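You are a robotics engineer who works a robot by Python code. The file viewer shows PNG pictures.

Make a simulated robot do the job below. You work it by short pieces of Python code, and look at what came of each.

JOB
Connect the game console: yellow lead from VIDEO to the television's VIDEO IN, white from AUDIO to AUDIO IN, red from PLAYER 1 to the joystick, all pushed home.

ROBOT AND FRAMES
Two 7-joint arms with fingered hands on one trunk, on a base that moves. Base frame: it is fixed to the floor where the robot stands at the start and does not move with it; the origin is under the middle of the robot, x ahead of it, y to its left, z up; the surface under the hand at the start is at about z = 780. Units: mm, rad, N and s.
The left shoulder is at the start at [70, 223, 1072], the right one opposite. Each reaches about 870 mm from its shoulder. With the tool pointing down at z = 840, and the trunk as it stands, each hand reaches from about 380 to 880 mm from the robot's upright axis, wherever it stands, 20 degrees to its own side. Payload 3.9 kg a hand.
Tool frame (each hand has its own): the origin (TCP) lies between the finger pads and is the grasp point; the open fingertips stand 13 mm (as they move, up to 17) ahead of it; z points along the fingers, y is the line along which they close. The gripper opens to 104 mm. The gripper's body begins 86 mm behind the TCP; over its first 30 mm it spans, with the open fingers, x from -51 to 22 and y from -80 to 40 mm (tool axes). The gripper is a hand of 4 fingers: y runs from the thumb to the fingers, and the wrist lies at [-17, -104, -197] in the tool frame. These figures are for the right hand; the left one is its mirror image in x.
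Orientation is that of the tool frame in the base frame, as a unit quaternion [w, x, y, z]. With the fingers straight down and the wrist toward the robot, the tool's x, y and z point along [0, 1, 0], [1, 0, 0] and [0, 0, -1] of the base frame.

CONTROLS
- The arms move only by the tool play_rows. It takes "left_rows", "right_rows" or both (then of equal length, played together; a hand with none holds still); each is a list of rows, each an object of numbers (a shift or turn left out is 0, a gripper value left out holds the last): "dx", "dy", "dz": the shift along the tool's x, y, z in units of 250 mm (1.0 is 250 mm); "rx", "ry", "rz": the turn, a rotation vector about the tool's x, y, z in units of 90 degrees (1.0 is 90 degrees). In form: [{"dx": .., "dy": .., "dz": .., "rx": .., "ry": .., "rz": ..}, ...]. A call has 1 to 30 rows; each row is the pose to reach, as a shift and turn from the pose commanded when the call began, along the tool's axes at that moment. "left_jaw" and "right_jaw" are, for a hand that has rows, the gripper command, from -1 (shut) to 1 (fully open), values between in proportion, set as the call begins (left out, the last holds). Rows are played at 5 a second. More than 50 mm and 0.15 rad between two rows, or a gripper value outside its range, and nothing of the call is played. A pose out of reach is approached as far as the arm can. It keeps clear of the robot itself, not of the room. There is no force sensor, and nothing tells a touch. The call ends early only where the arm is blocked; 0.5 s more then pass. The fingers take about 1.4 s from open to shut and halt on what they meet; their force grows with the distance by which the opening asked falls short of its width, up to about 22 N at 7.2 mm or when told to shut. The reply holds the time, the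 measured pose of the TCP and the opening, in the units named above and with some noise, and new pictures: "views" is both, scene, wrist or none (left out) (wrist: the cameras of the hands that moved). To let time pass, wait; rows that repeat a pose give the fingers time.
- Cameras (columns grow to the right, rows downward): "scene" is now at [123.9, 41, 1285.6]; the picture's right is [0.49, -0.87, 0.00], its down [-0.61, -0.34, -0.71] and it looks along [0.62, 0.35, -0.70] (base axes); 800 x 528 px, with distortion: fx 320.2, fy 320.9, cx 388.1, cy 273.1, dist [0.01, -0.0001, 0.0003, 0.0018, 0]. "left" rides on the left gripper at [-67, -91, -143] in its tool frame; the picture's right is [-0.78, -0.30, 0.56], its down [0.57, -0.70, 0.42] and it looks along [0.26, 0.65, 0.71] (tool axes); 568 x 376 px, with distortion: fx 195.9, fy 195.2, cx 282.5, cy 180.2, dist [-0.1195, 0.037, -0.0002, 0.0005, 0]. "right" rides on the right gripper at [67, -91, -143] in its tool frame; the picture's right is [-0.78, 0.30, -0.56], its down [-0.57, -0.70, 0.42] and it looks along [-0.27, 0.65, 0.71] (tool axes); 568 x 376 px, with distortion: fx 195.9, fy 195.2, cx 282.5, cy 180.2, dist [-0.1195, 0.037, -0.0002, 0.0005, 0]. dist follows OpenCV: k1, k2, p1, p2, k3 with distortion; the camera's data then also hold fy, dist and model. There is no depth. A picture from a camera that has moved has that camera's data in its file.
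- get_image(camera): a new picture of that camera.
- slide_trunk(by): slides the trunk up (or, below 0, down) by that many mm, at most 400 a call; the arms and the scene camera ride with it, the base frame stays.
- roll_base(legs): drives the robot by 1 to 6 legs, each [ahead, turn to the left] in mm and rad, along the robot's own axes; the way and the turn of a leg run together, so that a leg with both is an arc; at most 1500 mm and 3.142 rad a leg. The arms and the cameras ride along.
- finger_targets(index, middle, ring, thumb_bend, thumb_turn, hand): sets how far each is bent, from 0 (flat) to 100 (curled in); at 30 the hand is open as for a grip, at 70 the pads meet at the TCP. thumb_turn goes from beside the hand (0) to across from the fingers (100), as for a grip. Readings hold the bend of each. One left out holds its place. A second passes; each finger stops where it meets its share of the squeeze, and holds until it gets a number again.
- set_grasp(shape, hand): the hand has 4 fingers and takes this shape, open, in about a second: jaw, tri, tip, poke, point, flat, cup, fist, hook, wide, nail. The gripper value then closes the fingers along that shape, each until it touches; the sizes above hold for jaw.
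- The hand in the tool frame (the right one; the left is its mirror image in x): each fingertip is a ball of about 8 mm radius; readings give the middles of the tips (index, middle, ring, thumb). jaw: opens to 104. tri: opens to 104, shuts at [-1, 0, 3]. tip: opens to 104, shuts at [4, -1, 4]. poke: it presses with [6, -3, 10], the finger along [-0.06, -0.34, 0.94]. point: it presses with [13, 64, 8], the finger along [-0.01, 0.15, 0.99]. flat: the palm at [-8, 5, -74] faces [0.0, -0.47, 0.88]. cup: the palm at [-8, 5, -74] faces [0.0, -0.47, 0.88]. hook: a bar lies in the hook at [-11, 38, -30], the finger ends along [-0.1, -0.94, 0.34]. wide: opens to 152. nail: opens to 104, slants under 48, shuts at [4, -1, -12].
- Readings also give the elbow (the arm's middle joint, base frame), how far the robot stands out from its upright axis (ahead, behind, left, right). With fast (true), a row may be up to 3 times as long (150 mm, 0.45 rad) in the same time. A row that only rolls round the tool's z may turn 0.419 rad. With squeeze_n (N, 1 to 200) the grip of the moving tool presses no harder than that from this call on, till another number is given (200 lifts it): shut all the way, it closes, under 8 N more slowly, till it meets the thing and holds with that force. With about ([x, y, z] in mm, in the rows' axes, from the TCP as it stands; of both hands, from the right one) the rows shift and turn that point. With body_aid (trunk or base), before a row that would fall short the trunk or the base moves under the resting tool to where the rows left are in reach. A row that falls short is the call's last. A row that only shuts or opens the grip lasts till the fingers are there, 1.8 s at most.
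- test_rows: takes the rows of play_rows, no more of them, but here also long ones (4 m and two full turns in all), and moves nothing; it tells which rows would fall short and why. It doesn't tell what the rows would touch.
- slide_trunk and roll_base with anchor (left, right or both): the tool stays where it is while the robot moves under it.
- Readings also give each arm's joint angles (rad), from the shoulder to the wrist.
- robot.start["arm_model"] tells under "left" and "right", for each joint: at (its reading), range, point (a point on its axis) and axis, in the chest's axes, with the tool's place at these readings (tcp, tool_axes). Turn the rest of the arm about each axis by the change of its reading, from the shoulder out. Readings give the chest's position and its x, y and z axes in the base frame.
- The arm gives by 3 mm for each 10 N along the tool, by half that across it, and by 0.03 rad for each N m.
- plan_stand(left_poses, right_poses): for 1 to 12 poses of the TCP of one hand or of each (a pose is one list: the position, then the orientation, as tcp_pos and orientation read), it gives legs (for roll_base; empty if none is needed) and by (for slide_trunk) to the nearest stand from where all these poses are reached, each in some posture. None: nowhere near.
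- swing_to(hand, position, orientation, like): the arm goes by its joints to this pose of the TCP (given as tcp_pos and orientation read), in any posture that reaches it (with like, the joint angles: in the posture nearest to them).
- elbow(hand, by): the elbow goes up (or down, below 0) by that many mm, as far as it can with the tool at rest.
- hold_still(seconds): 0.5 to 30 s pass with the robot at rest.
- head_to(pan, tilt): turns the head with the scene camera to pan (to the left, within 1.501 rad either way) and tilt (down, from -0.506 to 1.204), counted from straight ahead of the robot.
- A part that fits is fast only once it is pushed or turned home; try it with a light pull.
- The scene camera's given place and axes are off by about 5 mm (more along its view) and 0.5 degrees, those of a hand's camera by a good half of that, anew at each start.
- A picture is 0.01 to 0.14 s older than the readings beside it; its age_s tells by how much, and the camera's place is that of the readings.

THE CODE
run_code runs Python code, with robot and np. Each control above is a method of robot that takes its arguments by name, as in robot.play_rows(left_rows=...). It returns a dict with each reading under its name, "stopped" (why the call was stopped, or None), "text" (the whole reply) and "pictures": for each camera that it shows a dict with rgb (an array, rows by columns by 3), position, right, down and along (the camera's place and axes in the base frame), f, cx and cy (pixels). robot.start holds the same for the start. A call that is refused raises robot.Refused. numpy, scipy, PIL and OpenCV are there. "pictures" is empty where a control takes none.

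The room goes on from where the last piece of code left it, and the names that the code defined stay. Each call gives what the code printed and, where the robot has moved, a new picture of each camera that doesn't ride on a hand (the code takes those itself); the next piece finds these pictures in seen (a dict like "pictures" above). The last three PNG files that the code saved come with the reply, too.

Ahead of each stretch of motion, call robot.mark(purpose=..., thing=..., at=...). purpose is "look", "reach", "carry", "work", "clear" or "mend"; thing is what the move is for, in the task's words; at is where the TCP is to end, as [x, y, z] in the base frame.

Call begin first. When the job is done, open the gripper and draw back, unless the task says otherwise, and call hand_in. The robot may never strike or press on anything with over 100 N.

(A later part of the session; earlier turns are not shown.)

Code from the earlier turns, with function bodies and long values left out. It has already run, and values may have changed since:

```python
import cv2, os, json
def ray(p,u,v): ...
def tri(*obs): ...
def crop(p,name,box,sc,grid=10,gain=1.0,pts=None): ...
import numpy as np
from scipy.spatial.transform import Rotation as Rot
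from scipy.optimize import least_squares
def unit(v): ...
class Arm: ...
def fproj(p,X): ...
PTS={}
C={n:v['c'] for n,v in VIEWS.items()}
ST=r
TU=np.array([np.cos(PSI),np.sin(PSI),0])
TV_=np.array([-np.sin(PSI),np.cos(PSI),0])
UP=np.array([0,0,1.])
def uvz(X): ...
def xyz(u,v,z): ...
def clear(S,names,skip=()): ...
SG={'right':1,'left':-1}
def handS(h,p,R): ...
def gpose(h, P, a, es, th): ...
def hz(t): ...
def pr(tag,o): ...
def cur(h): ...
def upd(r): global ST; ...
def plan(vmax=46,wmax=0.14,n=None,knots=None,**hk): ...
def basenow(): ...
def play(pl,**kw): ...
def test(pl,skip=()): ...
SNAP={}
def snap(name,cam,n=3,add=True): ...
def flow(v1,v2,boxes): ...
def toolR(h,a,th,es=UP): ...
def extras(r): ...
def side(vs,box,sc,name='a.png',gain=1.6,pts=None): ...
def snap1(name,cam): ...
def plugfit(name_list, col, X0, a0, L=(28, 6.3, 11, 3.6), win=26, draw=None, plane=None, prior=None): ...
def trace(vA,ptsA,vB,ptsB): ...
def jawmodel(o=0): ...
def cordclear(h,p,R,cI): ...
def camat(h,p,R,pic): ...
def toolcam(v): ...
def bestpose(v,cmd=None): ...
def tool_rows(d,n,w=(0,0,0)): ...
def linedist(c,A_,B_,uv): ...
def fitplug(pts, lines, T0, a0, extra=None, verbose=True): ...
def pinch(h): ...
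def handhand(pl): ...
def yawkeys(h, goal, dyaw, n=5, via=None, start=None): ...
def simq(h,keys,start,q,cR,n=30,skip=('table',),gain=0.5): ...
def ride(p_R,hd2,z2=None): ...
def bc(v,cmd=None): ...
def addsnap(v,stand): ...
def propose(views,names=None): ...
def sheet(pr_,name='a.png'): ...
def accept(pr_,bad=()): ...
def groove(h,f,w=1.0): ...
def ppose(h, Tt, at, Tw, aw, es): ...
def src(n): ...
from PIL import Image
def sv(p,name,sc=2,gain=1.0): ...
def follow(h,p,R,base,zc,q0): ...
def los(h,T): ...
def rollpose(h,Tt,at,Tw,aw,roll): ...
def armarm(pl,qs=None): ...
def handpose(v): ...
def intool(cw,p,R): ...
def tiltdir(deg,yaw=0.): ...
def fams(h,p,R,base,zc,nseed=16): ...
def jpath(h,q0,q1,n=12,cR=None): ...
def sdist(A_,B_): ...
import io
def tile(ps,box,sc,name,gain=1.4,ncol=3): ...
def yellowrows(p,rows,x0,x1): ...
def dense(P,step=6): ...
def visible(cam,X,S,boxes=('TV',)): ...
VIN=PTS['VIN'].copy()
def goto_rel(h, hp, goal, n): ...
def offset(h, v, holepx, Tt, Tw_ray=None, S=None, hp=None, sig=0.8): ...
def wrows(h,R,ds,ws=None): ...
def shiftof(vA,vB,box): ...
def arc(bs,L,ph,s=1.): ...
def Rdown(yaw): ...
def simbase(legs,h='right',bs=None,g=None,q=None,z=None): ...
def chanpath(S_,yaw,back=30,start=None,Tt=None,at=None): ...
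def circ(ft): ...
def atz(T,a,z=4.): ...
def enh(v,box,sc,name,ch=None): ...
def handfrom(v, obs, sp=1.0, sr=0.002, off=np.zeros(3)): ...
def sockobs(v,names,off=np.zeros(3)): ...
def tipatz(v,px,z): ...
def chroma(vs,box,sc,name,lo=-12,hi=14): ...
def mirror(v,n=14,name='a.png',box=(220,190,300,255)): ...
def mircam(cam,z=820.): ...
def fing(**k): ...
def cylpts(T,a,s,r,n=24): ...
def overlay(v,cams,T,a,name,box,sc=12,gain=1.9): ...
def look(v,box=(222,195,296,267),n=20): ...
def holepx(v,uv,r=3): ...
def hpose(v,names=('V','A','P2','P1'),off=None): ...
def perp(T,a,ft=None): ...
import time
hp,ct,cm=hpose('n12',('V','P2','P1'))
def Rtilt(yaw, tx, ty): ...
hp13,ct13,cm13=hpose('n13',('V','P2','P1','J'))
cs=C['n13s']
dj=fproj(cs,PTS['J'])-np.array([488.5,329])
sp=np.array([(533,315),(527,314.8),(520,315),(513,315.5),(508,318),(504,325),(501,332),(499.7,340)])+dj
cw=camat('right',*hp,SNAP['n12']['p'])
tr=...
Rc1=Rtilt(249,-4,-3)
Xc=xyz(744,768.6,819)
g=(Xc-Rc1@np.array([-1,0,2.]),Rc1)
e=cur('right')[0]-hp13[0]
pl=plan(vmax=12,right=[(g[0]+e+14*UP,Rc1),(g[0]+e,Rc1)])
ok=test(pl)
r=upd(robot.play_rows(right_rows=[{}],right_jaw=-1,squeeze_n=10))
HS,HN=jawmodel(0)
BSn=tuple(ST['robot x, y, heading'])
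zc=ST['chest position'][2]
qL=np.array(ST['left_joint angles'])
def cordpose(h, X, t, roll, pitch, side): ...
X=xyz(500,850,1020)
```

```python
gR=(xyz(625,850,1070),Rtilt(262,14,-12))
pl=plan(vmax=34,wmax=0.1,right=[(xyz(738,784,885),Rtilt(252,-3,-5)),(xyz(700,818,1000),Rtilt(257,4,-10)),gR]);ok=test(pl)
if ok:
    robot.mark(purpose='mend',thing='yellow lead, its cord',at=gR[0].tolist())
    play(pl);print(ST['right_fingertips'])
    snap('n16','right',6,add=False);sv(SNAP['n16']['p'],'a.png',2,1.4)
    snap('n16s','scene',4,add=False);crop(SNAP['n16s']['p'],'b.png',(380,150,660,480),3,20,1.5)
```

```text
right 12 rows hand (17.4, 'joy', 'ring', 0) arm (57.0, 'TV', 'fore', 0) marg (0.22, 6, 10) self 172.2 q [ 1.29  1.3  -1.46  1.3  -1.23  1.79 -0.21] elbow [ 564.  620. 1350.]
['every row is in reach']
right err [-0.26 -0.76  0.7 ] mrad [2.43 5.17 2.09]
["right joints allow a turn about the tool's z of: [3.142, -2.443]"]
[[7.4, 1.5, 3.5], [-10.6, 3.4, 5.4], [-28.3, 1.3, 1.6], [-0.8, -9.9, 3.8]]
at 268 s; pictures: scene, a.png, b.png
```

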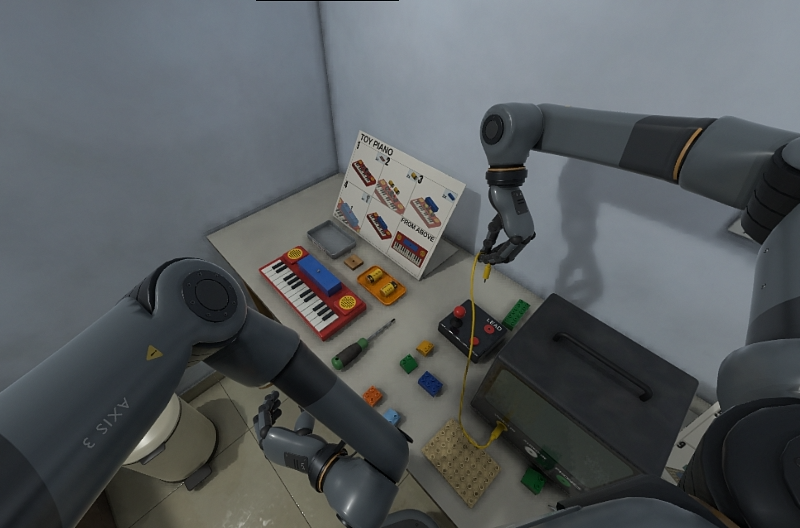

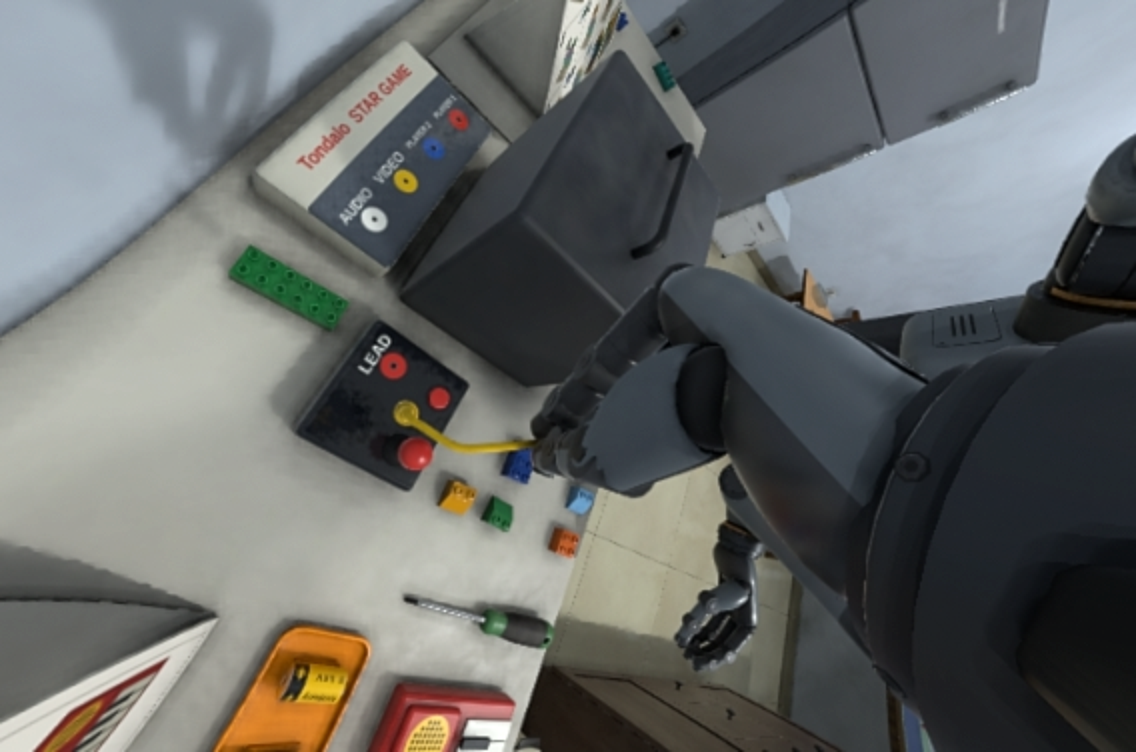

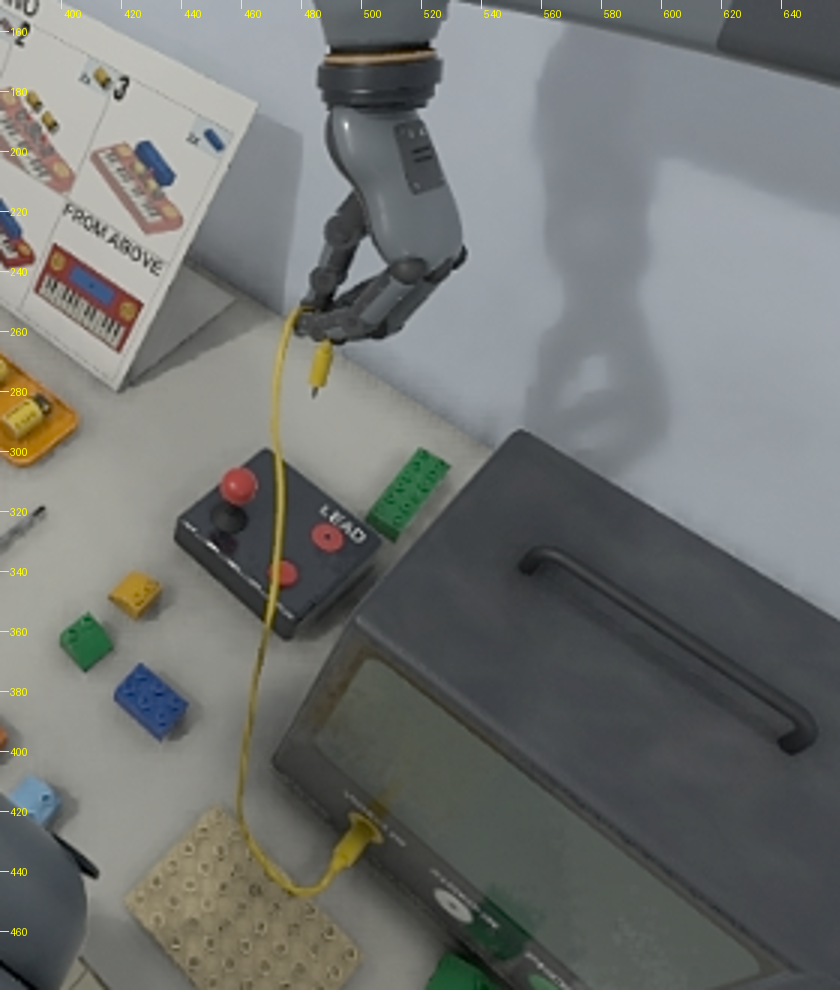

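```python
snap('n16l','left',6,add=False);sv(SNAP['n16l']['p'],'a.png',2,1.3)
snap('n16s','scene',6,add=False);crop(SNAP['n16s']['p'],'b.png',(440,230,530,460),4.5,10,1.5)
print(fproj(bc('n16l'),cur('right')[0]),fproj(bc('n16l'),VIN))
```

```text
[-1501.77  -930.84] [  266.66 -1207.82]
at 268 s; pictures: a.png, b.png
```

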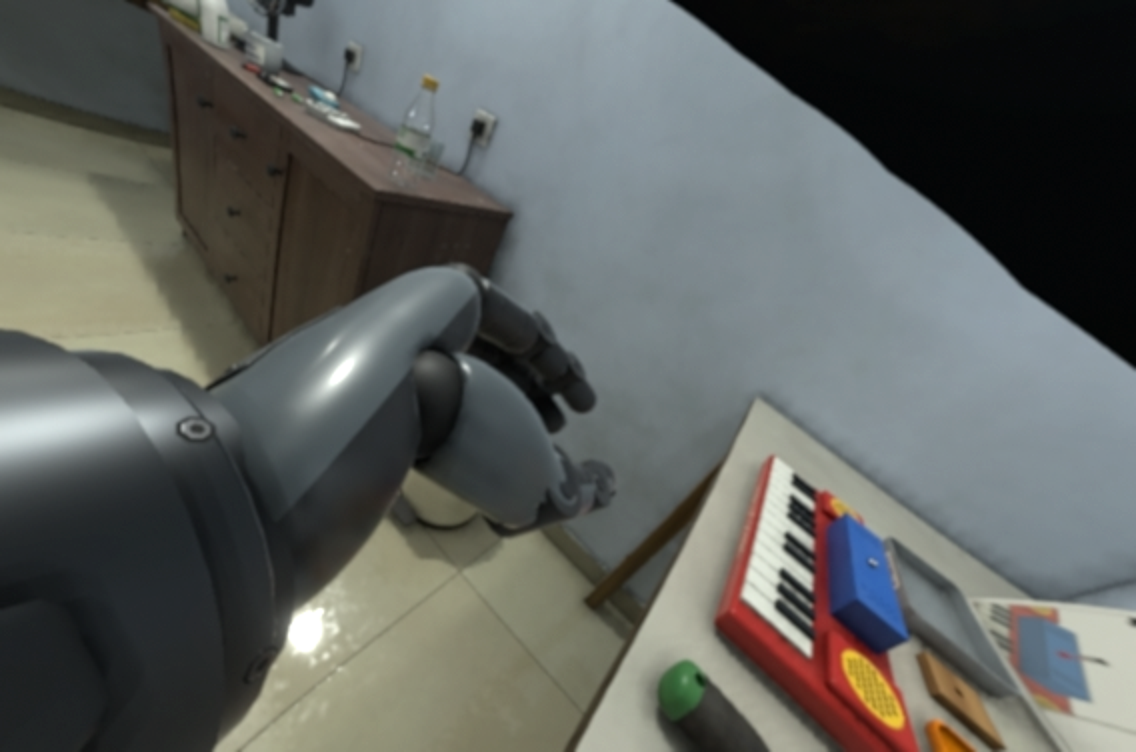

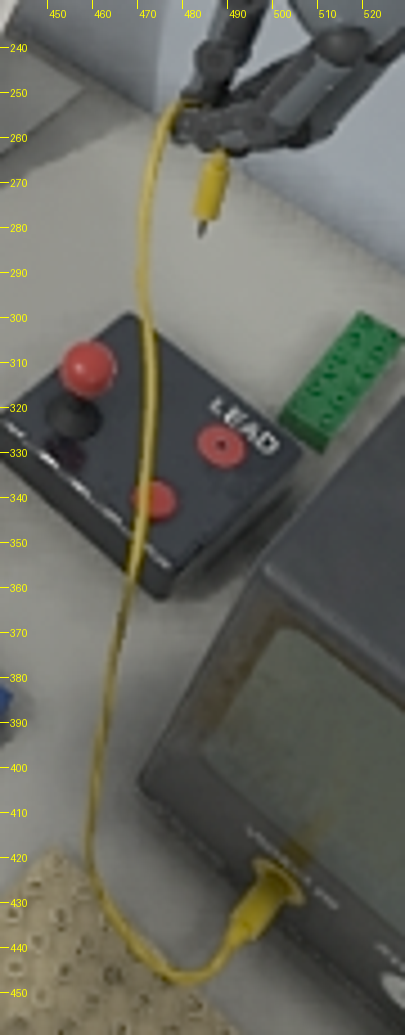

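```python
cs=C['n16s'];pR,RR=cur('right');print(fproj(cs,pR),fproj(cs,pR+RR@np.array([-35,-3,3])))
px=np.array([(482,252),(476,255),(473,264),(471.5,277),(471,290),(472.5,310),(472.3,325),(471.5,340),(468,365),(463,390),(460,412),(461,426),(469,440),(480,446.5),(488,443),(491,437)])+dj
# smooth curve of known length through these rays, ends fixed
A0=pR+RR@np.array([-10,-3,4]);A1=VIN-39*TU
rs=np.array([ray(cs,*q) for q in px]);o=cs['position']
d0=np.linspace(np.linalg.norm(A0-o),np.linalg.norm(A1-o),len(px))
def f(d):
    P=np.vstack([A0,o+rs[1:-1]*d[:,None],A1]);seg=np.diff(P,axis=0);l=np.linalg.norm(seg,axis=1);t=seg/l[:,None]
    tt=np.vstack([-RR[:,0],t,TU]);ll=np.r_[l[0]/2,(l[1:]+l[:-1])/2,l[-1]/2]
    return np.r_[(np.diff(tt,axis=0)/np.sqrt(ll)[:,None]).ravel()*10,(l.sum()-460)/10,np.sqrt(l*((P[1:,2]+P[:-1,2])/2-700))*0.02]
s=least_squares(f,d0[1:-1]);P=np.vstack([A0,o+rs[1:-1]*s.x[:,None],A1]);L_=np.r_[0,np.cumsum(np.linalg.norm(np.diff(P,axis=0),axis=1))]+10
print(np.c_[L_,uvz(P)].round(0))
Xl=np.array([np.interp(110,L_,P[:,i]) for i in range(3)]);tl=unit(np.array([np.interp(90,L_,P[:,i])-np.interp(130,L_,P[:,i]) for i in range(3)]));print(uvz(Xl),tl@TU,tl@TV_,tl[2])
for roll in (-40,-20,0,20):
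    for pitch in (0,20,35):
        p,R=cordpose('left',Xl,tl,roll,pitch,-1);o_=follow('left',p,R,BSn,zc,qL)
        if o_: pr((roll,pitch,round(Rot.from_matrix(cur('left')[1].T@R).magnitude(),1),round(sdist(handS('left',p,R),handS('right',pR,RR))),clear(handS('left',p,R),HN)),o_)
```

```text
[488.93 252.04] [476.16 256.4 ]
[[  10.  615.  854. 1070.]
 [  33.  593.  860. 1077.]
 [  54.  575.  852. 1072.]
 [  79.  560.  841. 1057.]
 [ 104.  549.  829. 1037.]
 [ 146.  539.  810. 1001.]
 [ 178.  530.  796.  973.]
 [ 211.  519.  783.  945.]
 [ 264.  491.  762.  906.]
 [ 313.  454.  740.  880.]
 [ 355.  423.  720.  863.]
 [ 380.  408.  703.  851.]
 [ 409.  403.  678.  838.]
 [ 436.  414.  656.  825.]
 [ 457.  433.  649.  819.]
 [ 466.  442.  650.  818.]]
[ 547.69  826.28 1031.54] 0.3004283042297848 0.4661743831199349 0.8321203509951934
(-40, 0, 0.8, 48, (53.8, 'TV', 'palm')) (97.3, 'TV', 'fore') 89.5 0.29 2 [ 1.62 -0.11 -1.61  1.39 -2.57  1.48  0.38] [ 114.  913. 1303.]
(-40, 20, 0.8, 48, (19.8, 'TV', 'palm')) (53.2, 'TV', 'fore') 66.1 0.1 2 [ 1.66 -0.3  -1.78  1.26 -2.71  1.6   0.78] [ 141.  867. 1293.]
(-20, 0, 0.5, 46, (37.0, 'TV', 'palm')) (77.8, 'TV', 'fore') 55.5 0.04 2 [ 1.44 -0.37 -1.42  1.03 -2.74  1.81  0.15] [ 137.  853. 1251.]
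at 268 s; pictures: none, as the robot has not moved
```

```python
for roll in (-55,-70,-85,-100,-120):
    for pitch in (-30,-15,0,20):
        p,R=cordpose('left',Xl,tl,roll,pitch,-1);o_=follow('left',p,R,BSn,zc,qL)
        if o_: pr((roll,pitch,round(Rot.from_matrix(cur('left')[1].T@R).magnitude(),1),round(sdist(handS('left',p,R),handS('right',pR,RR))),clear(handS('left',p,R),HN),(R[:,2]@np.array([TU,TV_,UP]).T).round(1)),o_)
```

```text
(-55, -30, 1.2, 48, (82.2, 'TV', 'thumb'), array([ 0.7, -0.3, -0.7])) (162.2, 'TV', 'fore') 109.6 0.54 2 [ 1.65  0.14 -1.55  1.4  -2.11  1.08 -0.33] [  71.  962. 1334.]
(-55, -15, 1.1, 48, (80.0, 'TV', 'thumb'), array([ 0.8, -0.2, -0.5])) (137.6, 'TV', 'fore') 106.2 0.5 5 [ 1.72  0.11 -1.66  1.52 -2.36  1.06  0.16] [  81.  953. 1348.]
(-55, 0, 1.1, 49, (72.5, 'TV', 'flange'), array([ 0.9, -0. , -0.3])) (112.6, 'TV', 'fore') 87.3 0.35 5 [ 1.89 -0.05 -1.84  1.54 -2.52  1.11  0.71] [ 117.  909. 1375.]
(-55, 20, 1.1, 50, (39.7, 'TV', 'flange'), array([ 1. ,  0.1, -0. ])) (80.4, 'TV', 'fore') 68.0 0.15 2 [ 1.85 -0.25 -1.94  1.43 -2.7   1.38  1.1 ] [ 144.  869. 1338.]
(-70, -30, 1.4, 46, (84.5, 'TV', 'thumb'), array([ 0.7, -0.5, -0.6])) (174.6, 'TV', 'fore') 121.6 0.67 2 [ 1.55  0.27 -1.55  1.47 -2.13  0.8  -0.51] [  34.  989. 1318.]
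(-70, -15, 1.4, 46, (83.9, 'TV', 'thumb'), array([ 0.8, -0.4, -0.4])) (153.2, 'TV', 'fore') 100.0 0.36 5 [ 1.91  0.14 -1.88  1.6  -2.51  0.66  0.46] [  81.  944. 1400.]
(-70, 0, 1.3, 47, (81.4, 'TV', 'thumb'), array([ 0.9, -0.3, -0.2])) (130.8, 'TV', 'fore') 38.1 0.14 5 [ 2.27 -0.24 -2.14  1.62 -2.72  0.83  1.43] [ 148.  824. 1430.]
(-70, 20, 1.3, 49, (62.9, 'TV', 'flange'), array([ 1. , -0.1,  0.1])) (101.5, 'TV', 'fore') 44.0 0.05 2 [ 2.07 -0.35 -2.15  1.5  -2.78  1.21  1.57] [ 159.  827. 1371.]
(-85, -30, 1.7, 44, (85.9, 'TV', 'thumb'), array([ 0.6, -0.6, -0.5])) (190.7, 'TV', 'fore') 129.5 0.76 2 [ 1.43  0.35 -1.55  1.43 -1.96  0.51 -0.91] [   3. 1003. 1290.]
(-85, -15, 1.6, 45, (86.0, 'TV', 'thumb'), array([ 0.8, -0.6, -0.3])) (172.7, 'TV', 'fore') 109.1 0.39 5 [ 0.93  0.34 -1.17  1.56 -2.48  0.61 -0.85] [ -52.  971. 1162.]
(-100, -30, 1.9, 42, (87.8, 'TV', 'thumb'), array([ 0.5, -0.8, -0.3])) (208.9, 'TV', 'fore') 105.5 0.51 3 [ 1.88  0.19 -2.06  1.34 -2.33 -0.17 -0.07] [  69.  958. 1393.]
(-100, -15, 1.9, 43, (88.0, 'TV', 'thumb'), array([ 0.6, -0.8, -0.1])) (193.9, 'TV', 'fore') 130.0 0.76 2 [ 1.45  0.36 -1.75  1.37 -2.08 -0.07 -0.67] [   1. 1003. 1289.]
(-120, -30, 2.2, 38, (91.1, 'TV', 'thumb'), array([ 0.3, -0.9, -0.2])) (233.7, 'TV', 'fore') 107.3 0.45 5 [ 1.73  0.1  -2.1   1.02 -2.41 -0.64 -0.17] [  78.  956. 1341.]
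(-120, -15, 2.2, 41, (91.3, 'TV', 'thumb'), array([ 0.4, -0.9,  0.1])) (221.9, 'TV', 'fore') 113.3 0.55 3 [ 1.55  0.16 -2.01  1.02 -2.27 -0.66 -0.31] [  54.  973. 1297.]
at 268 s; pictures: none, as the robot has not moved
```

```python
pL,RL=cordpose('left',Xl,tl,-55,-20,-1);pre=(pL-50*RL[:,2],RL)
pl=plan(vmax=42,left=[pre]);ok=test(pl);handhand(pl);armarm(pl)
if ok:
    robot.mark(purpose='mend',thing='yellow lead, its cord',at=pre[0].tolist())
    play(pl,left_jaw=-0.2,squeeze_n=10)
    snap('n17l','left',6,add=False);sv(SNAP['n17l']['p'],'a.png',2,1.3)
    snap('n17s','scene',4,add=False);crop(SNAP['n17s']['p'],'b.png',(400,200,560,460),4,10,1.5)
```

```text
left 11 rows hand (103.4, 'TV', 'thumb', 10) arm (176.3, 'table', 'fore', 0) marg (0.03, 6, 0) self 31.4 q [ 1.89  0.26 -1.72  1.7  -2.16  0.99  0.13] elbow [  58.  961. 1408.]
['every row is in reach']
hand-hand (69, 10) tcp dist 119 456
arm-arm (69, 10)
left err [-0.17 -0.56 -0.74] mrad [-3.4  -1.41  4.14]
["left joints allow a turn about the tool's z of: [0.873, -5.411]"]
at 271 s; pictures: scene, a.png, b.png
```

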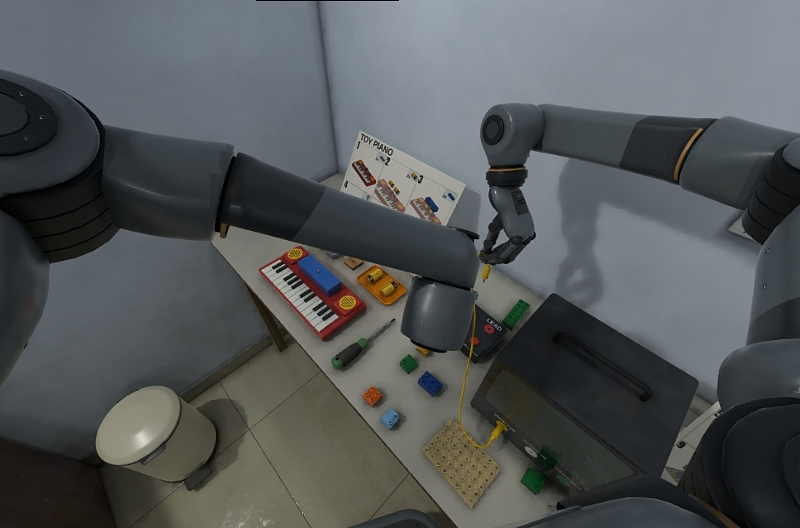

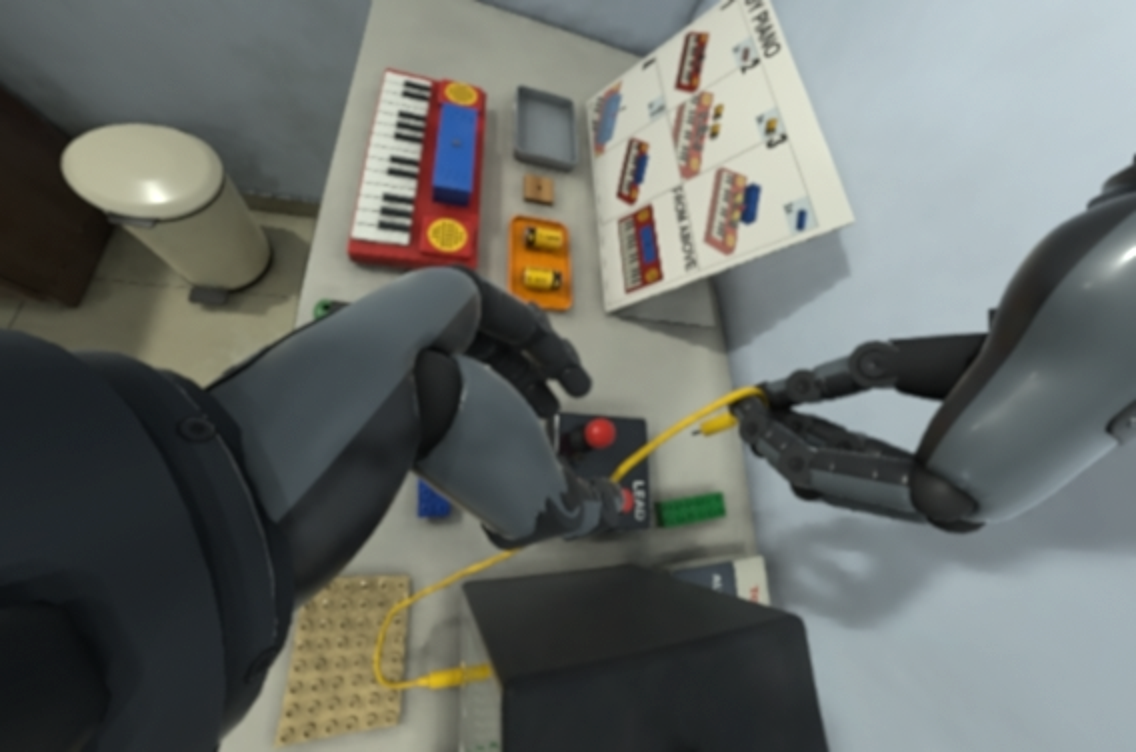

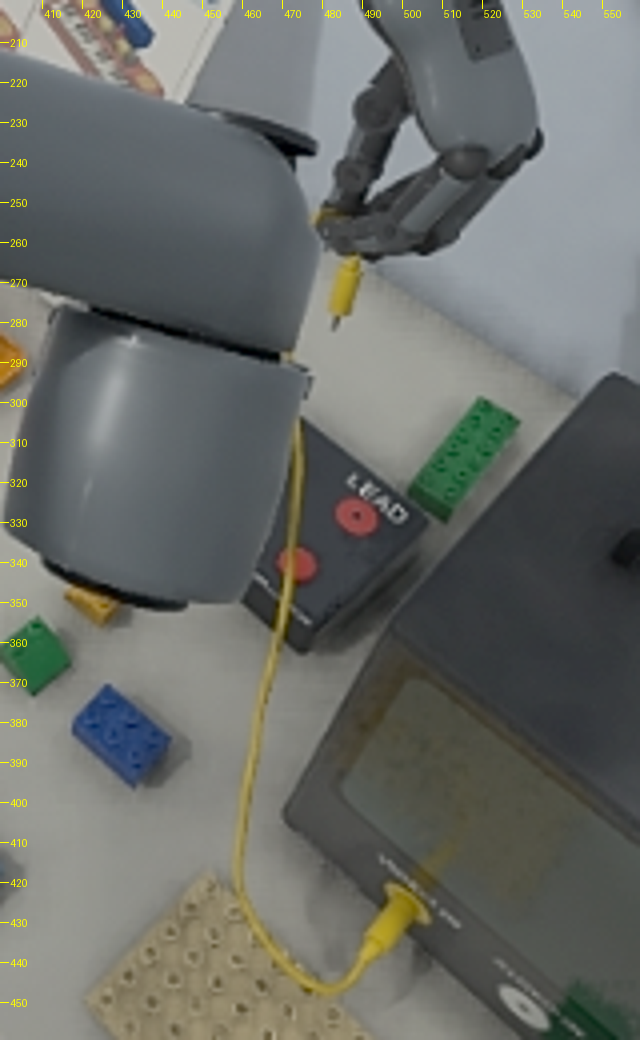

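```python
def ridge(v,pts,col='yellow',w=5):
    a=SNAP[v]['p']['rgb'].astype(np.float32);s=(a[...,0]+a[...,1])/2-a[...,2] if col=='yellow' else (a[...,0]-(a[...,1]+a[...,2])/2 if col=='red' else a.mean(2))
    P=np.array(pts,float);T=np.gradient(P,axis=0);out=[]
    for q,t in zip(P,T):
        n=np.array([-t[1],t[0]])/np.linalg.norm(t);k=np.linspace(-w,w,41);xy=(q+k[:,None]*n).astype(np.float32);y=cv2.remap(s,xy[None,:,0],xy[None,:,1],cv2.INTER_LINEAR)[0];y=np.clip(y-(y.max()+np.percentile(y,20))/2,0,None);out.append(q+n*(k@y)/y.sum())
    return np.array(out)
C['n17l']=bc('n17l')
pl_=ridge('n17l',[(378,196.5),(370,197),(355,204),(340,214),(325,223),(316,230),(310,236)]);pl2=ridge('n17l',[(254,277.5),(235,286),(205,301)],w=3)
ps_=ridge('n16s',px-dj,w=3)+dj
tr=trace('n17l',np.vstack([pl_,pl2]),'n16s',ps_);print(np.c_[uvz(tr[:,:3]),tr[:,3],(tr[:,:3]-cur('left')[0])@cur('left')[1],np.linalg.norm(tr[:,:3]-pR,axis=1)].round(1))
print(fproj(C['n17l'],np.array([pR,PTS['knob'],VIN])))
crop(SNAP['n17l']['p'],'a.png',(285,180,395,260),9,5,1.3,pts=np.vstack([pl_,fproj(C['n17l'],np.array([pR,PTS['knob'],PTS['J']]))]))
```

```text
[[ 624.1  864.8 1059.1    0.   -80.9   12.7   89.2   19.5]
 [ 592.1  857.5 1078.2    0.   -71.2    1.2   54.3   34.5]
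 [ 573.5  849.8 1075.7    0.1  -55.1   -2.3   42.6   51.5]
 [ 564.3  843.3 1060.8    0.1  -36.8   -0.2   45.3   61.4]
 [ 554.1  834.7 1048.     0.1  -18.2   -0.8   46.4   75.6]
 [ 546.7  828.1 1040.8    0.1   -6.1   -2.4   46.1   86.2]
 [ 546.1  822.8 1026.6    0.     6.    -0.5   54.9   93.9]
 [ 663.4  647.1  104.4    0.   630.5  252.9  718.9  988. ]
 [ 478.2  755.4  895.9    0.1  163.8    7.7   90.8  246.6]
 [ 433.1  722.2  831.6    0.   248.4   13.1   99.2  331.7]]
[[388.46 206.14]
 [299.82 216.41]
 [230.61 337.56]]
at 271 s; pictures: a.png
```

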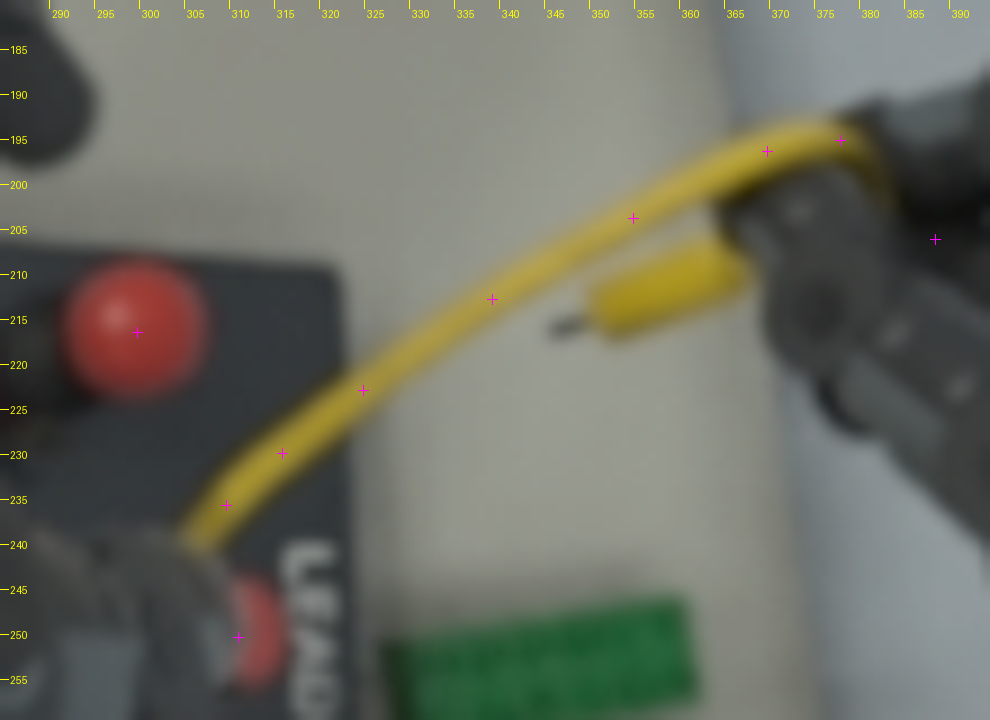

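```python
p,R=cur('left');d=np.array([0,-1.5,46.])
robot.mark(purpose='mend',thing='yellow lead, its cord',at=(p+R@d).tolist())
r=upd(robot.play_rows(left_rows=tool_rows(d,4)));print(r['stopped'],r['left_fingertips'])
snap('n18l','left',6,add=False);C['n18l']=bc('n18l')
crop(SNAP['n18l']['p'],'a.png',(255,130,415,260),7,5,1.3,pts=fproj(C['n18l'],tr[1:7,:3]))
```

```text
None [[-9.7, 28.9, 4.0], [11.4, 29.3, 3.4], [32.2, 28.7, 0.1], [0.0, -29.2, 3.0]]
at 273 s; pictures: scene, a.png
```

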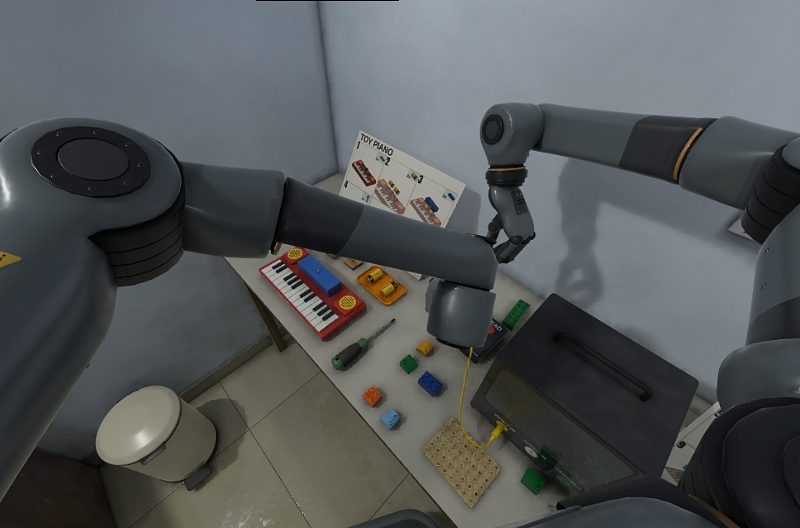

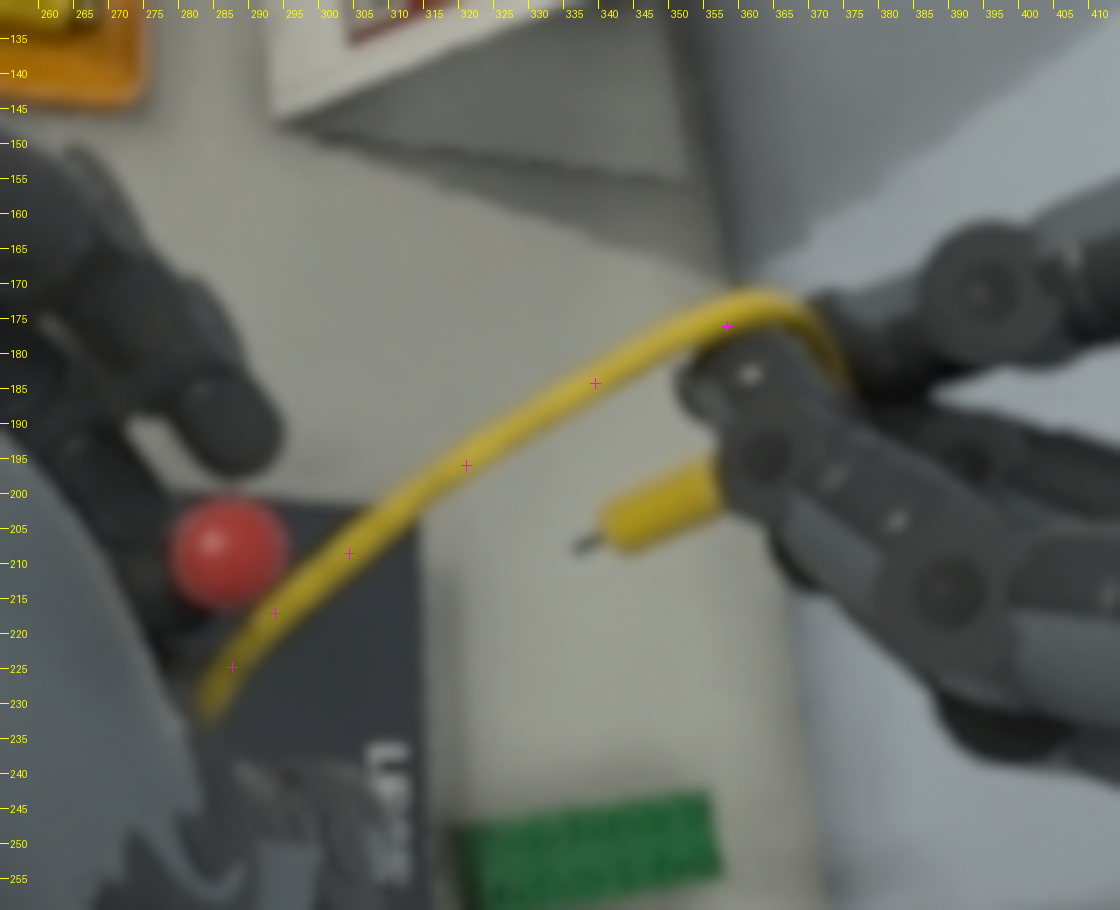

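```python
print(((tr[2:7,:3]-cur('left')[0])@cur('left')[1]).round(1))
r=upd(robot.play_rows(left_rows=tool_rows([0,0,2.5],2)+tool_rows([0,0,2.5],1)*3,left_jaw=-1,squeeze_n=10));print(r['stopped'],r['left_fingertips'],r['left_width'])
snap('n19l','left',6,add=False);C['n19l']=bc('n19l')
crop(SNAP['n19l']['p'],'a.png',(255,130,415,260),7,5,1.3)
```

```text
[[-56.6  -2.6  -4.8]
 [-38.3  -0.4  -2.1]
 [-19.8  -1.   -1. ]
 [ -7.7  -2.5  -1.3]
 [  4.5  -0.6   7.5]]
None [[-8.7, 9.1, 3.3], [10.9, 13.0, 3.9], [29.8, 9.0, -0.3], [-1.0, -13.9, 2.5]] 9.2
at 275 s; pictures: scene, a.png
```

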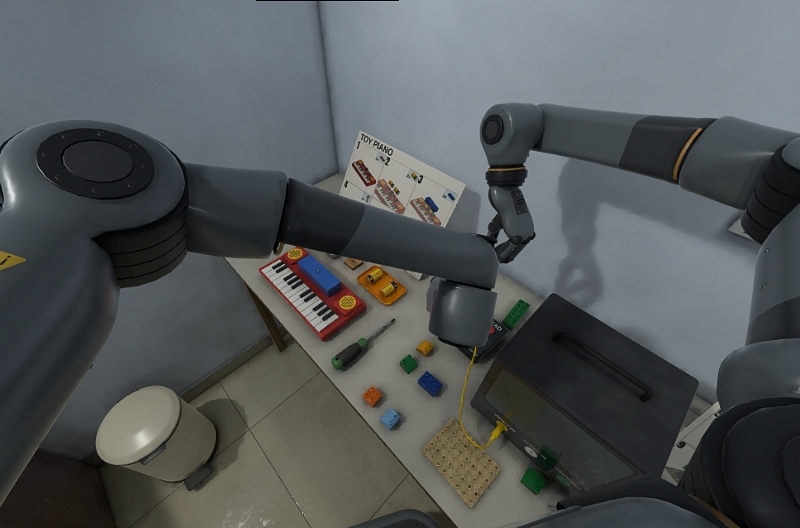

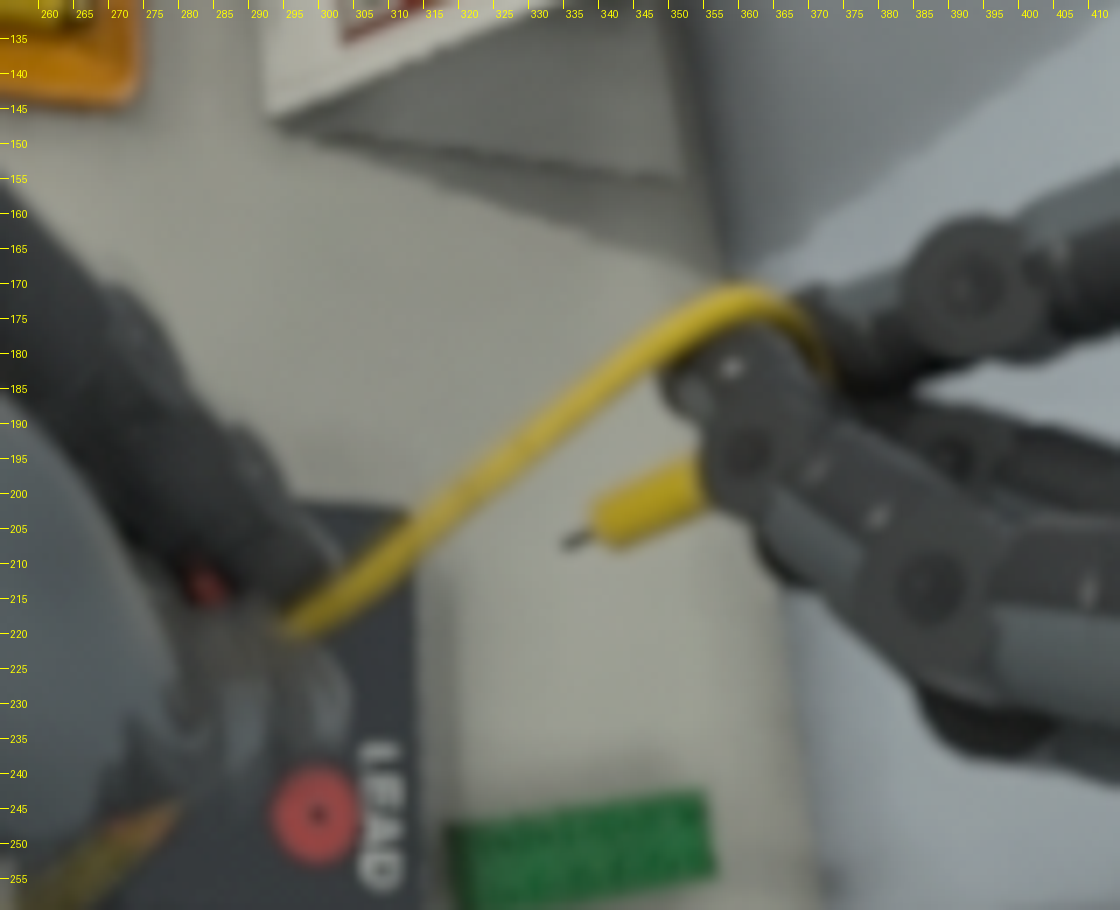

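```python
Xt,res=tri((C['n17l'],346,216.5),(C['n18l'],336.7,208.2),(C['n17s'],483.3+dj[0],281.5+dj[1]));print(uvz(Xt),res,uvz(Xt)-uvz(pR))
Xf,res=tri((C['n17l'],352,213.8),(C['n18l'],342.6,205.2),(C['n17s'],484.3+dj[0],276.5+dj[1]),(bc('n16'),202.8,206.3));print(uvz(Xf),res)
qL=np.array(ST['left_joint angles']);qR=np.array(ST['right_joint angles'])
XL=xyz(490,850,1080)
for ey in (-20,20):
    for ep in (0,-25):
        for roll in (-50,-25,0):
            t=np.cos(np.radians(ep))*hz(np.radians(ey))+np.sin(np.radians(ep))*UP
            p,R=cordpose('left',XL,t,roll,10,-1);o_=follow('left',p,R,BSn,zc,qL)
            if o_: pr(('L',ey,ep,roll,round(Rot.from_matrix(cur('left')[1].T@R).magnitude(),1),clear(handS('left',p,R),HN)[0]),o_)
Pg=xyz(535,850,912)
for ey in (-40,-20,0,20,40):
    p,R=gpose('right',Pg,-UP,hz(np.radians(ey)),np.radians(58));o_=follow('right',p,R,BSn,zc,qR)
    pr(('R',ey,clear(handS('right',p,R),HN)),o_)
```

```text
[659.47 855.34 947.55] [array([0.1, 0.2]), array([ 0.4, -0.1]), array([-0.3,  0.1])] [  34.79    6.07 -123.15]
[659.03 856.62 964.47] [array([-0. ,  0.7]), array([0.7, 0. ]), array([-0.2,  0.1]), array([-0.2,  0.9])]
('L', -20, 0, -50, 1.1, 129.6) (298.2, 'TV', 'fore') 114.1 0.6 2 [ 1.65  0.2  -1.59  0.95 -1.08  1.3  -1.89] [  58.  973. 1340.]
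('L', -20, 0, -25, 1.0, 124.1) (266.4, 'TV', 'fore') 110.5 0.67 2 [ 1.82  0.27 -1.62  1.28 -1.45  1.14 -1.52] [  53.  970. 1395.]
('L', -20, 0, 0, 1.0, 118.3) (222.7, 'TV', 'fore') 99.6 0.6 2 [ 1.92  0.2  -1.6   1.49 -1.93  1.27 -1.12] [  73.  948. 1415.]
('L', -20, -25, -25, 1.3, 122.9) (248.8, 'handle', 'fore') 76.6 0.27 2 [ 1.91 -0.13 -1.7   0.71 -1.32  1.58 -1.79] [ 132.  887. 1374.]
('L', -20, -25, 0, 1.4, 115.9) (206.1, 'handle', 'fore') 74.9 0.31 2 [ 1.97 -0.09 -1.62  1.04 -1.75  1.56 -1.55] [ 129.  886. 1395.]
('L', 20, 0, -50, 0.7, 126.2) (283.8, 'TV', 'fore') 127.0 0.79 2 [ 1.67  0.38 -1.59  1.32 -1.23  1.07 -0.99] [  15.  999. 1362.]
('L', 20, 0, -25, 0.6, 124.7) (252.6, 'TV', 'fore') 104.6 0.6 2 [ 1.85  0.19 -1.6   1.26 -1.5   1.33 -0.77] [  70.  956. 1395.]
('L', 20, 0, 0, 0.8, 118.0) (205.7, 'handle', 'fore') 77.0 0.33 2 [ 1.97 -0.07 -1.64  1.1  -1.68  1.62 -0.7 ] [ 125.  891. 1397.]
('L', 20, -25, -50, 1.1, 130.8) (297.7, 'TV', 'fore') 102.7 0.47 2 [ 1.75  0.07 -1.76  0.76 -0.84  1.53 -1.21] [  91.  944. 1350.]
('L', 20, -25, -25, 1.0, 124.9) (263.8, 'TV', 'fore') 77.8 0.25 2 [ 1.84 -0.16 -1.69  0.57 -1.2   1.73 -1.22] [ 133.  888. 1354.]
('R', -40, (40.3, 'knob', 'thumb')) (99.7, 'TV', 'fore') 198.1 0.62 6 [ 1.18  1.12 -1.92  1.19 -0.55  1.39 -0.16] [ 551.  649. 1295.]
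('R', -20, (44.8, 'knob', 'thumb')) (126.4, 'TV', 'fore') 185.3 0.46 6 [ 1.28  0.96 -2.04  1.04 -0.63  1.55 -0.39] [ 532.  694. 1295.]
('R', 0, (49.3, 'knob', 'index')) (149.6, 'TV', 'fore') 173.6 0.37 6 [ 1.36  0.83 -2.16  0.96 -0.73  1.64 -0.62] [ 509.  731. 1299.]
('R', 20, (43.7, 'knob', 'index')) (166.9, 'TV', 'fore') 165.2 0.34 6 [ 1.42  0.73 -2.19  0.95 -0.9   1.66 -0.82] [ 490.  755. 1305.]
('R', 40, (38.4, 'knob', 'index')) (176.5, 'TV', 'fore') 160.7 0.35 6 [ 1.46  0.69 -2.17  1.02 -1.13  1.65 -0.97] [ 479.  767. 1312.]
at 275 s; pictures: none, as the robot has not moved
```

```python
XL=xyz(455,828,1068);t=np.cos(np.radians(-5))*hz(np.radians(10))+np.sin(np.radians(-5))*UP
gL=cordpose('left',XL,t,-30,22,-1)
Pg=XL+35*hz(np.radians(10))-195*UP;gRg=gpose('right',Pg,-UP,hz(np.radians(-5)),np.radians(58))
gR=(XL+92*hz(np.radians(8))-32*UP,gRg[1])
print(clear(handS('right',*gRg),HN),sdist(handS('left',*gL),handS('right',*gRg)),sdist(handS('left',*gL),handS('right',*gR)))
pl=plan(vmax=26,wmax=0.1,left=[gL],right=[gR]);ok=test(pl);handhand(pl);armarm(pl)
print([round(float(np.linalg.norm(p-xyz(405,675,825)))) for p,R in pl['left']])
```

```text
(59.8, 'knob', 'thumb') 77.84176343700184 46.86494239073994
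left 7 rows hand (82.3, 'TV', 'thumb', 0) arm (156.9, 'TV', 'fore', 0) marg (0.55, 2, 0) self 103.6 q [ 1.84  0.36 -1.63  1.57 -1.55  1.15 -0.66] elbow [  33.  980. 1404.]
right 7 rows hand (78.0, 'TV', 'index', 6) arm (159.1, 'wall', 'fore', 0) marg (0.07, 6, 6) self 196.8 q [ 1.23  1.13 -1.52  1.2  -1.04  1.94 -0.33] elbow [ 552.  656. 1312.]
['every row is in reach']
hand-hand (39, 2) tcp dist 86 98
arm-arm (39, 2)
[293, 291, 290, 291, 292, 294, 295]
at 275 s; pictures: scene
```

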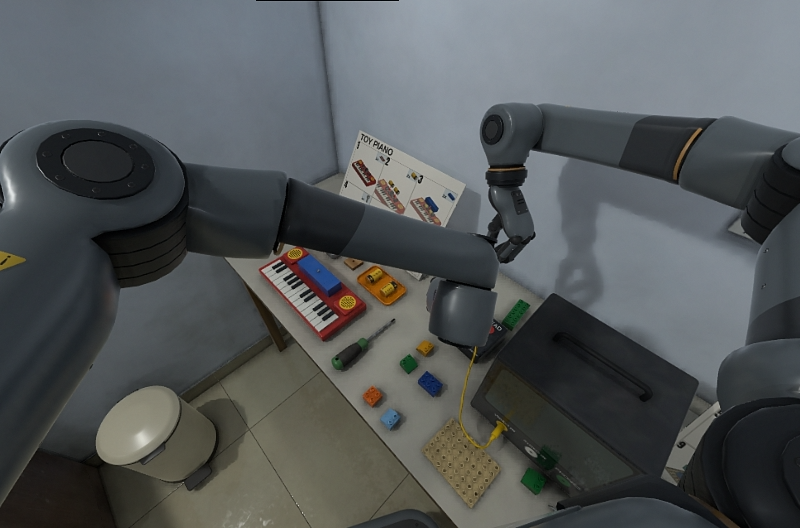

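```python
gR=(XL+85*hz(np.radians(10))-22*UP,Rtilt(265,22,-8))
pl=plan(vmax=26,wmax=0.1,left=[gL],right=[gR]);ok=test(pl);handhand(pl)
if ok:
    robot.mark(purpose='mend',thing='yellow lead, its cord',at=gL[0].tolist())
    play(pl);print(ST['left_fingertips'],ST['left_width'],ST['right_fingertips'])
    snap('n20l','left',4,add=False);sv(SNAP['n20l']['p'],'a.png',2,1.3)
```

```text
left 7 rows hand (82.3, 'TV', 'thumb', 0) arm (156.9, 'TV', 'fore', 0) marg (0.55, 2, 0) self 103.6 q [ 1.84  0.36 -1.63  1.57 -1.55  1.15 -0.66] elbow [  33.  980. 1404.]
right 7 rows hand (81.3, 'TV', 'index', 6) arm (162.8, 'wall', 'fore', 0) marg (0.22, 6, 0) self 204.2 q [ 1.26  1.26 -1.5   1.45 -1.12  1.77 -0.14] elbow [ 561.  627. 1336.]
['every row is in reach']
hand-hand (34, 3) tcp dist 84 89
left err [-0.01 -0.99  0.66] mrad [-0.71 -1.51 -7.91]
right err [ 0.52 -0.1  -1.3 ] mrad [ 4.91 -4.31 -3.26]
["left joints allow a turn about the tool's z of: [4.014, -6.283]", "right joints allow a turn about the tool's z of: [3.142, -1.047]"]
[[-7.0, 5.6, 5.3], [10.7, 1.1, 3.6], [29.0, -0.1, 1.0], [0.2, -7.2, 3.4]] 0.0 [[7.4, 1.5, 3.5], [-10.6, 3.8, 4.0], [-28.3, 1.3, 1.6], [-0.8, -9.9, 3.8]]
at 277 s; pictures: scene, a.png
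```

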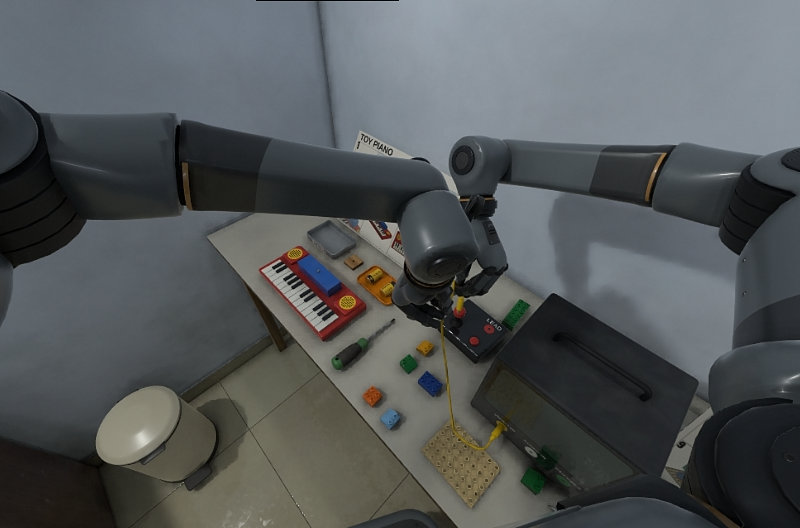

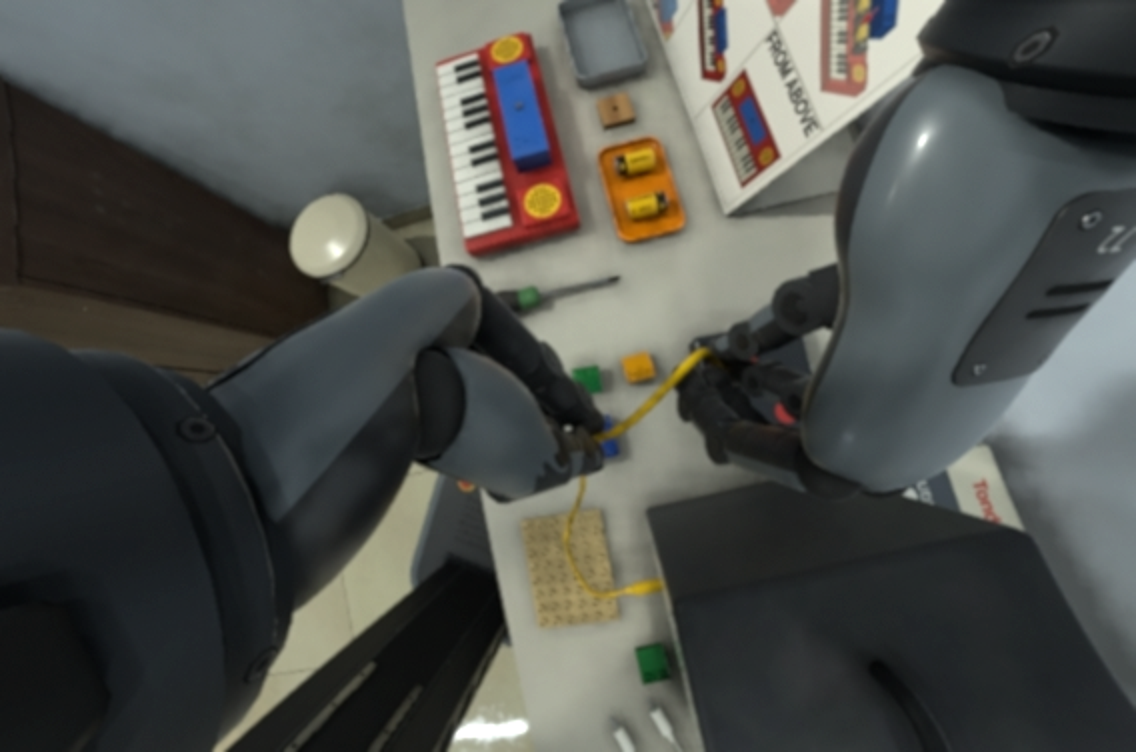

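```python
p,R=cur('right');gR2=(p+28*TU+4*UP,Rtilt(265,25,-6))
pl=plan(n=6,right=[(p,R),gR2],knots={'right':[0,0.4,1]});test(pl)
robot.mark(purpose='mend',thing='yellow lead, its cord',at=gR2[0].tolist())
play(pl,right_jaw=-0.42)
def burst(cam,n,box,sc,name='a.png',dt=0.0,gain=1.3):
    ims=[]
    for i in range(n):
        b=io.BytesIO();b.name='t.png';crop(robot.get_image(camera=cam)['pictures'][cam],b,box,sc,20,gain);b.seek(0);ims.append(np.array(Image.open(b)))
        if dt: time.sleep(dt)
    Image.fromarray(np.hstack(ims)).save(name)
burst('left',4,(260,150,380,280),3,'a.png')
snap('n21r','right',1,add=False);sv(SNAP['n21r']['p'],'b.png',2,1.3);print(ST['left_fingertips'])
```

```text
right 6 rows hand (80.3, 'TV', 'index', 0) arm (179.7, 'wall', 'fore', 5) marg (0.15, 6, 5) self 202.4 q [ 1.25  1.22 -1.5   1.3  -1.11  1.85 -0.27] elbow [ 559.  635. 1330.]
['every row is in reach']
right err [-1.62  1.65  0.1 ] mrad [2.76 3.5  3.69]
["right joints allow a turn about the tool's z of: [3.316, -2.443]"]
[[-7.0, 5.6, 5.3], [10.7, 1.1, 3.6], [29.0, -0.1, 1.0], [0.2, -7.2, 3.4]]
at 280 s; pictures: scene, a.png, b.png
```

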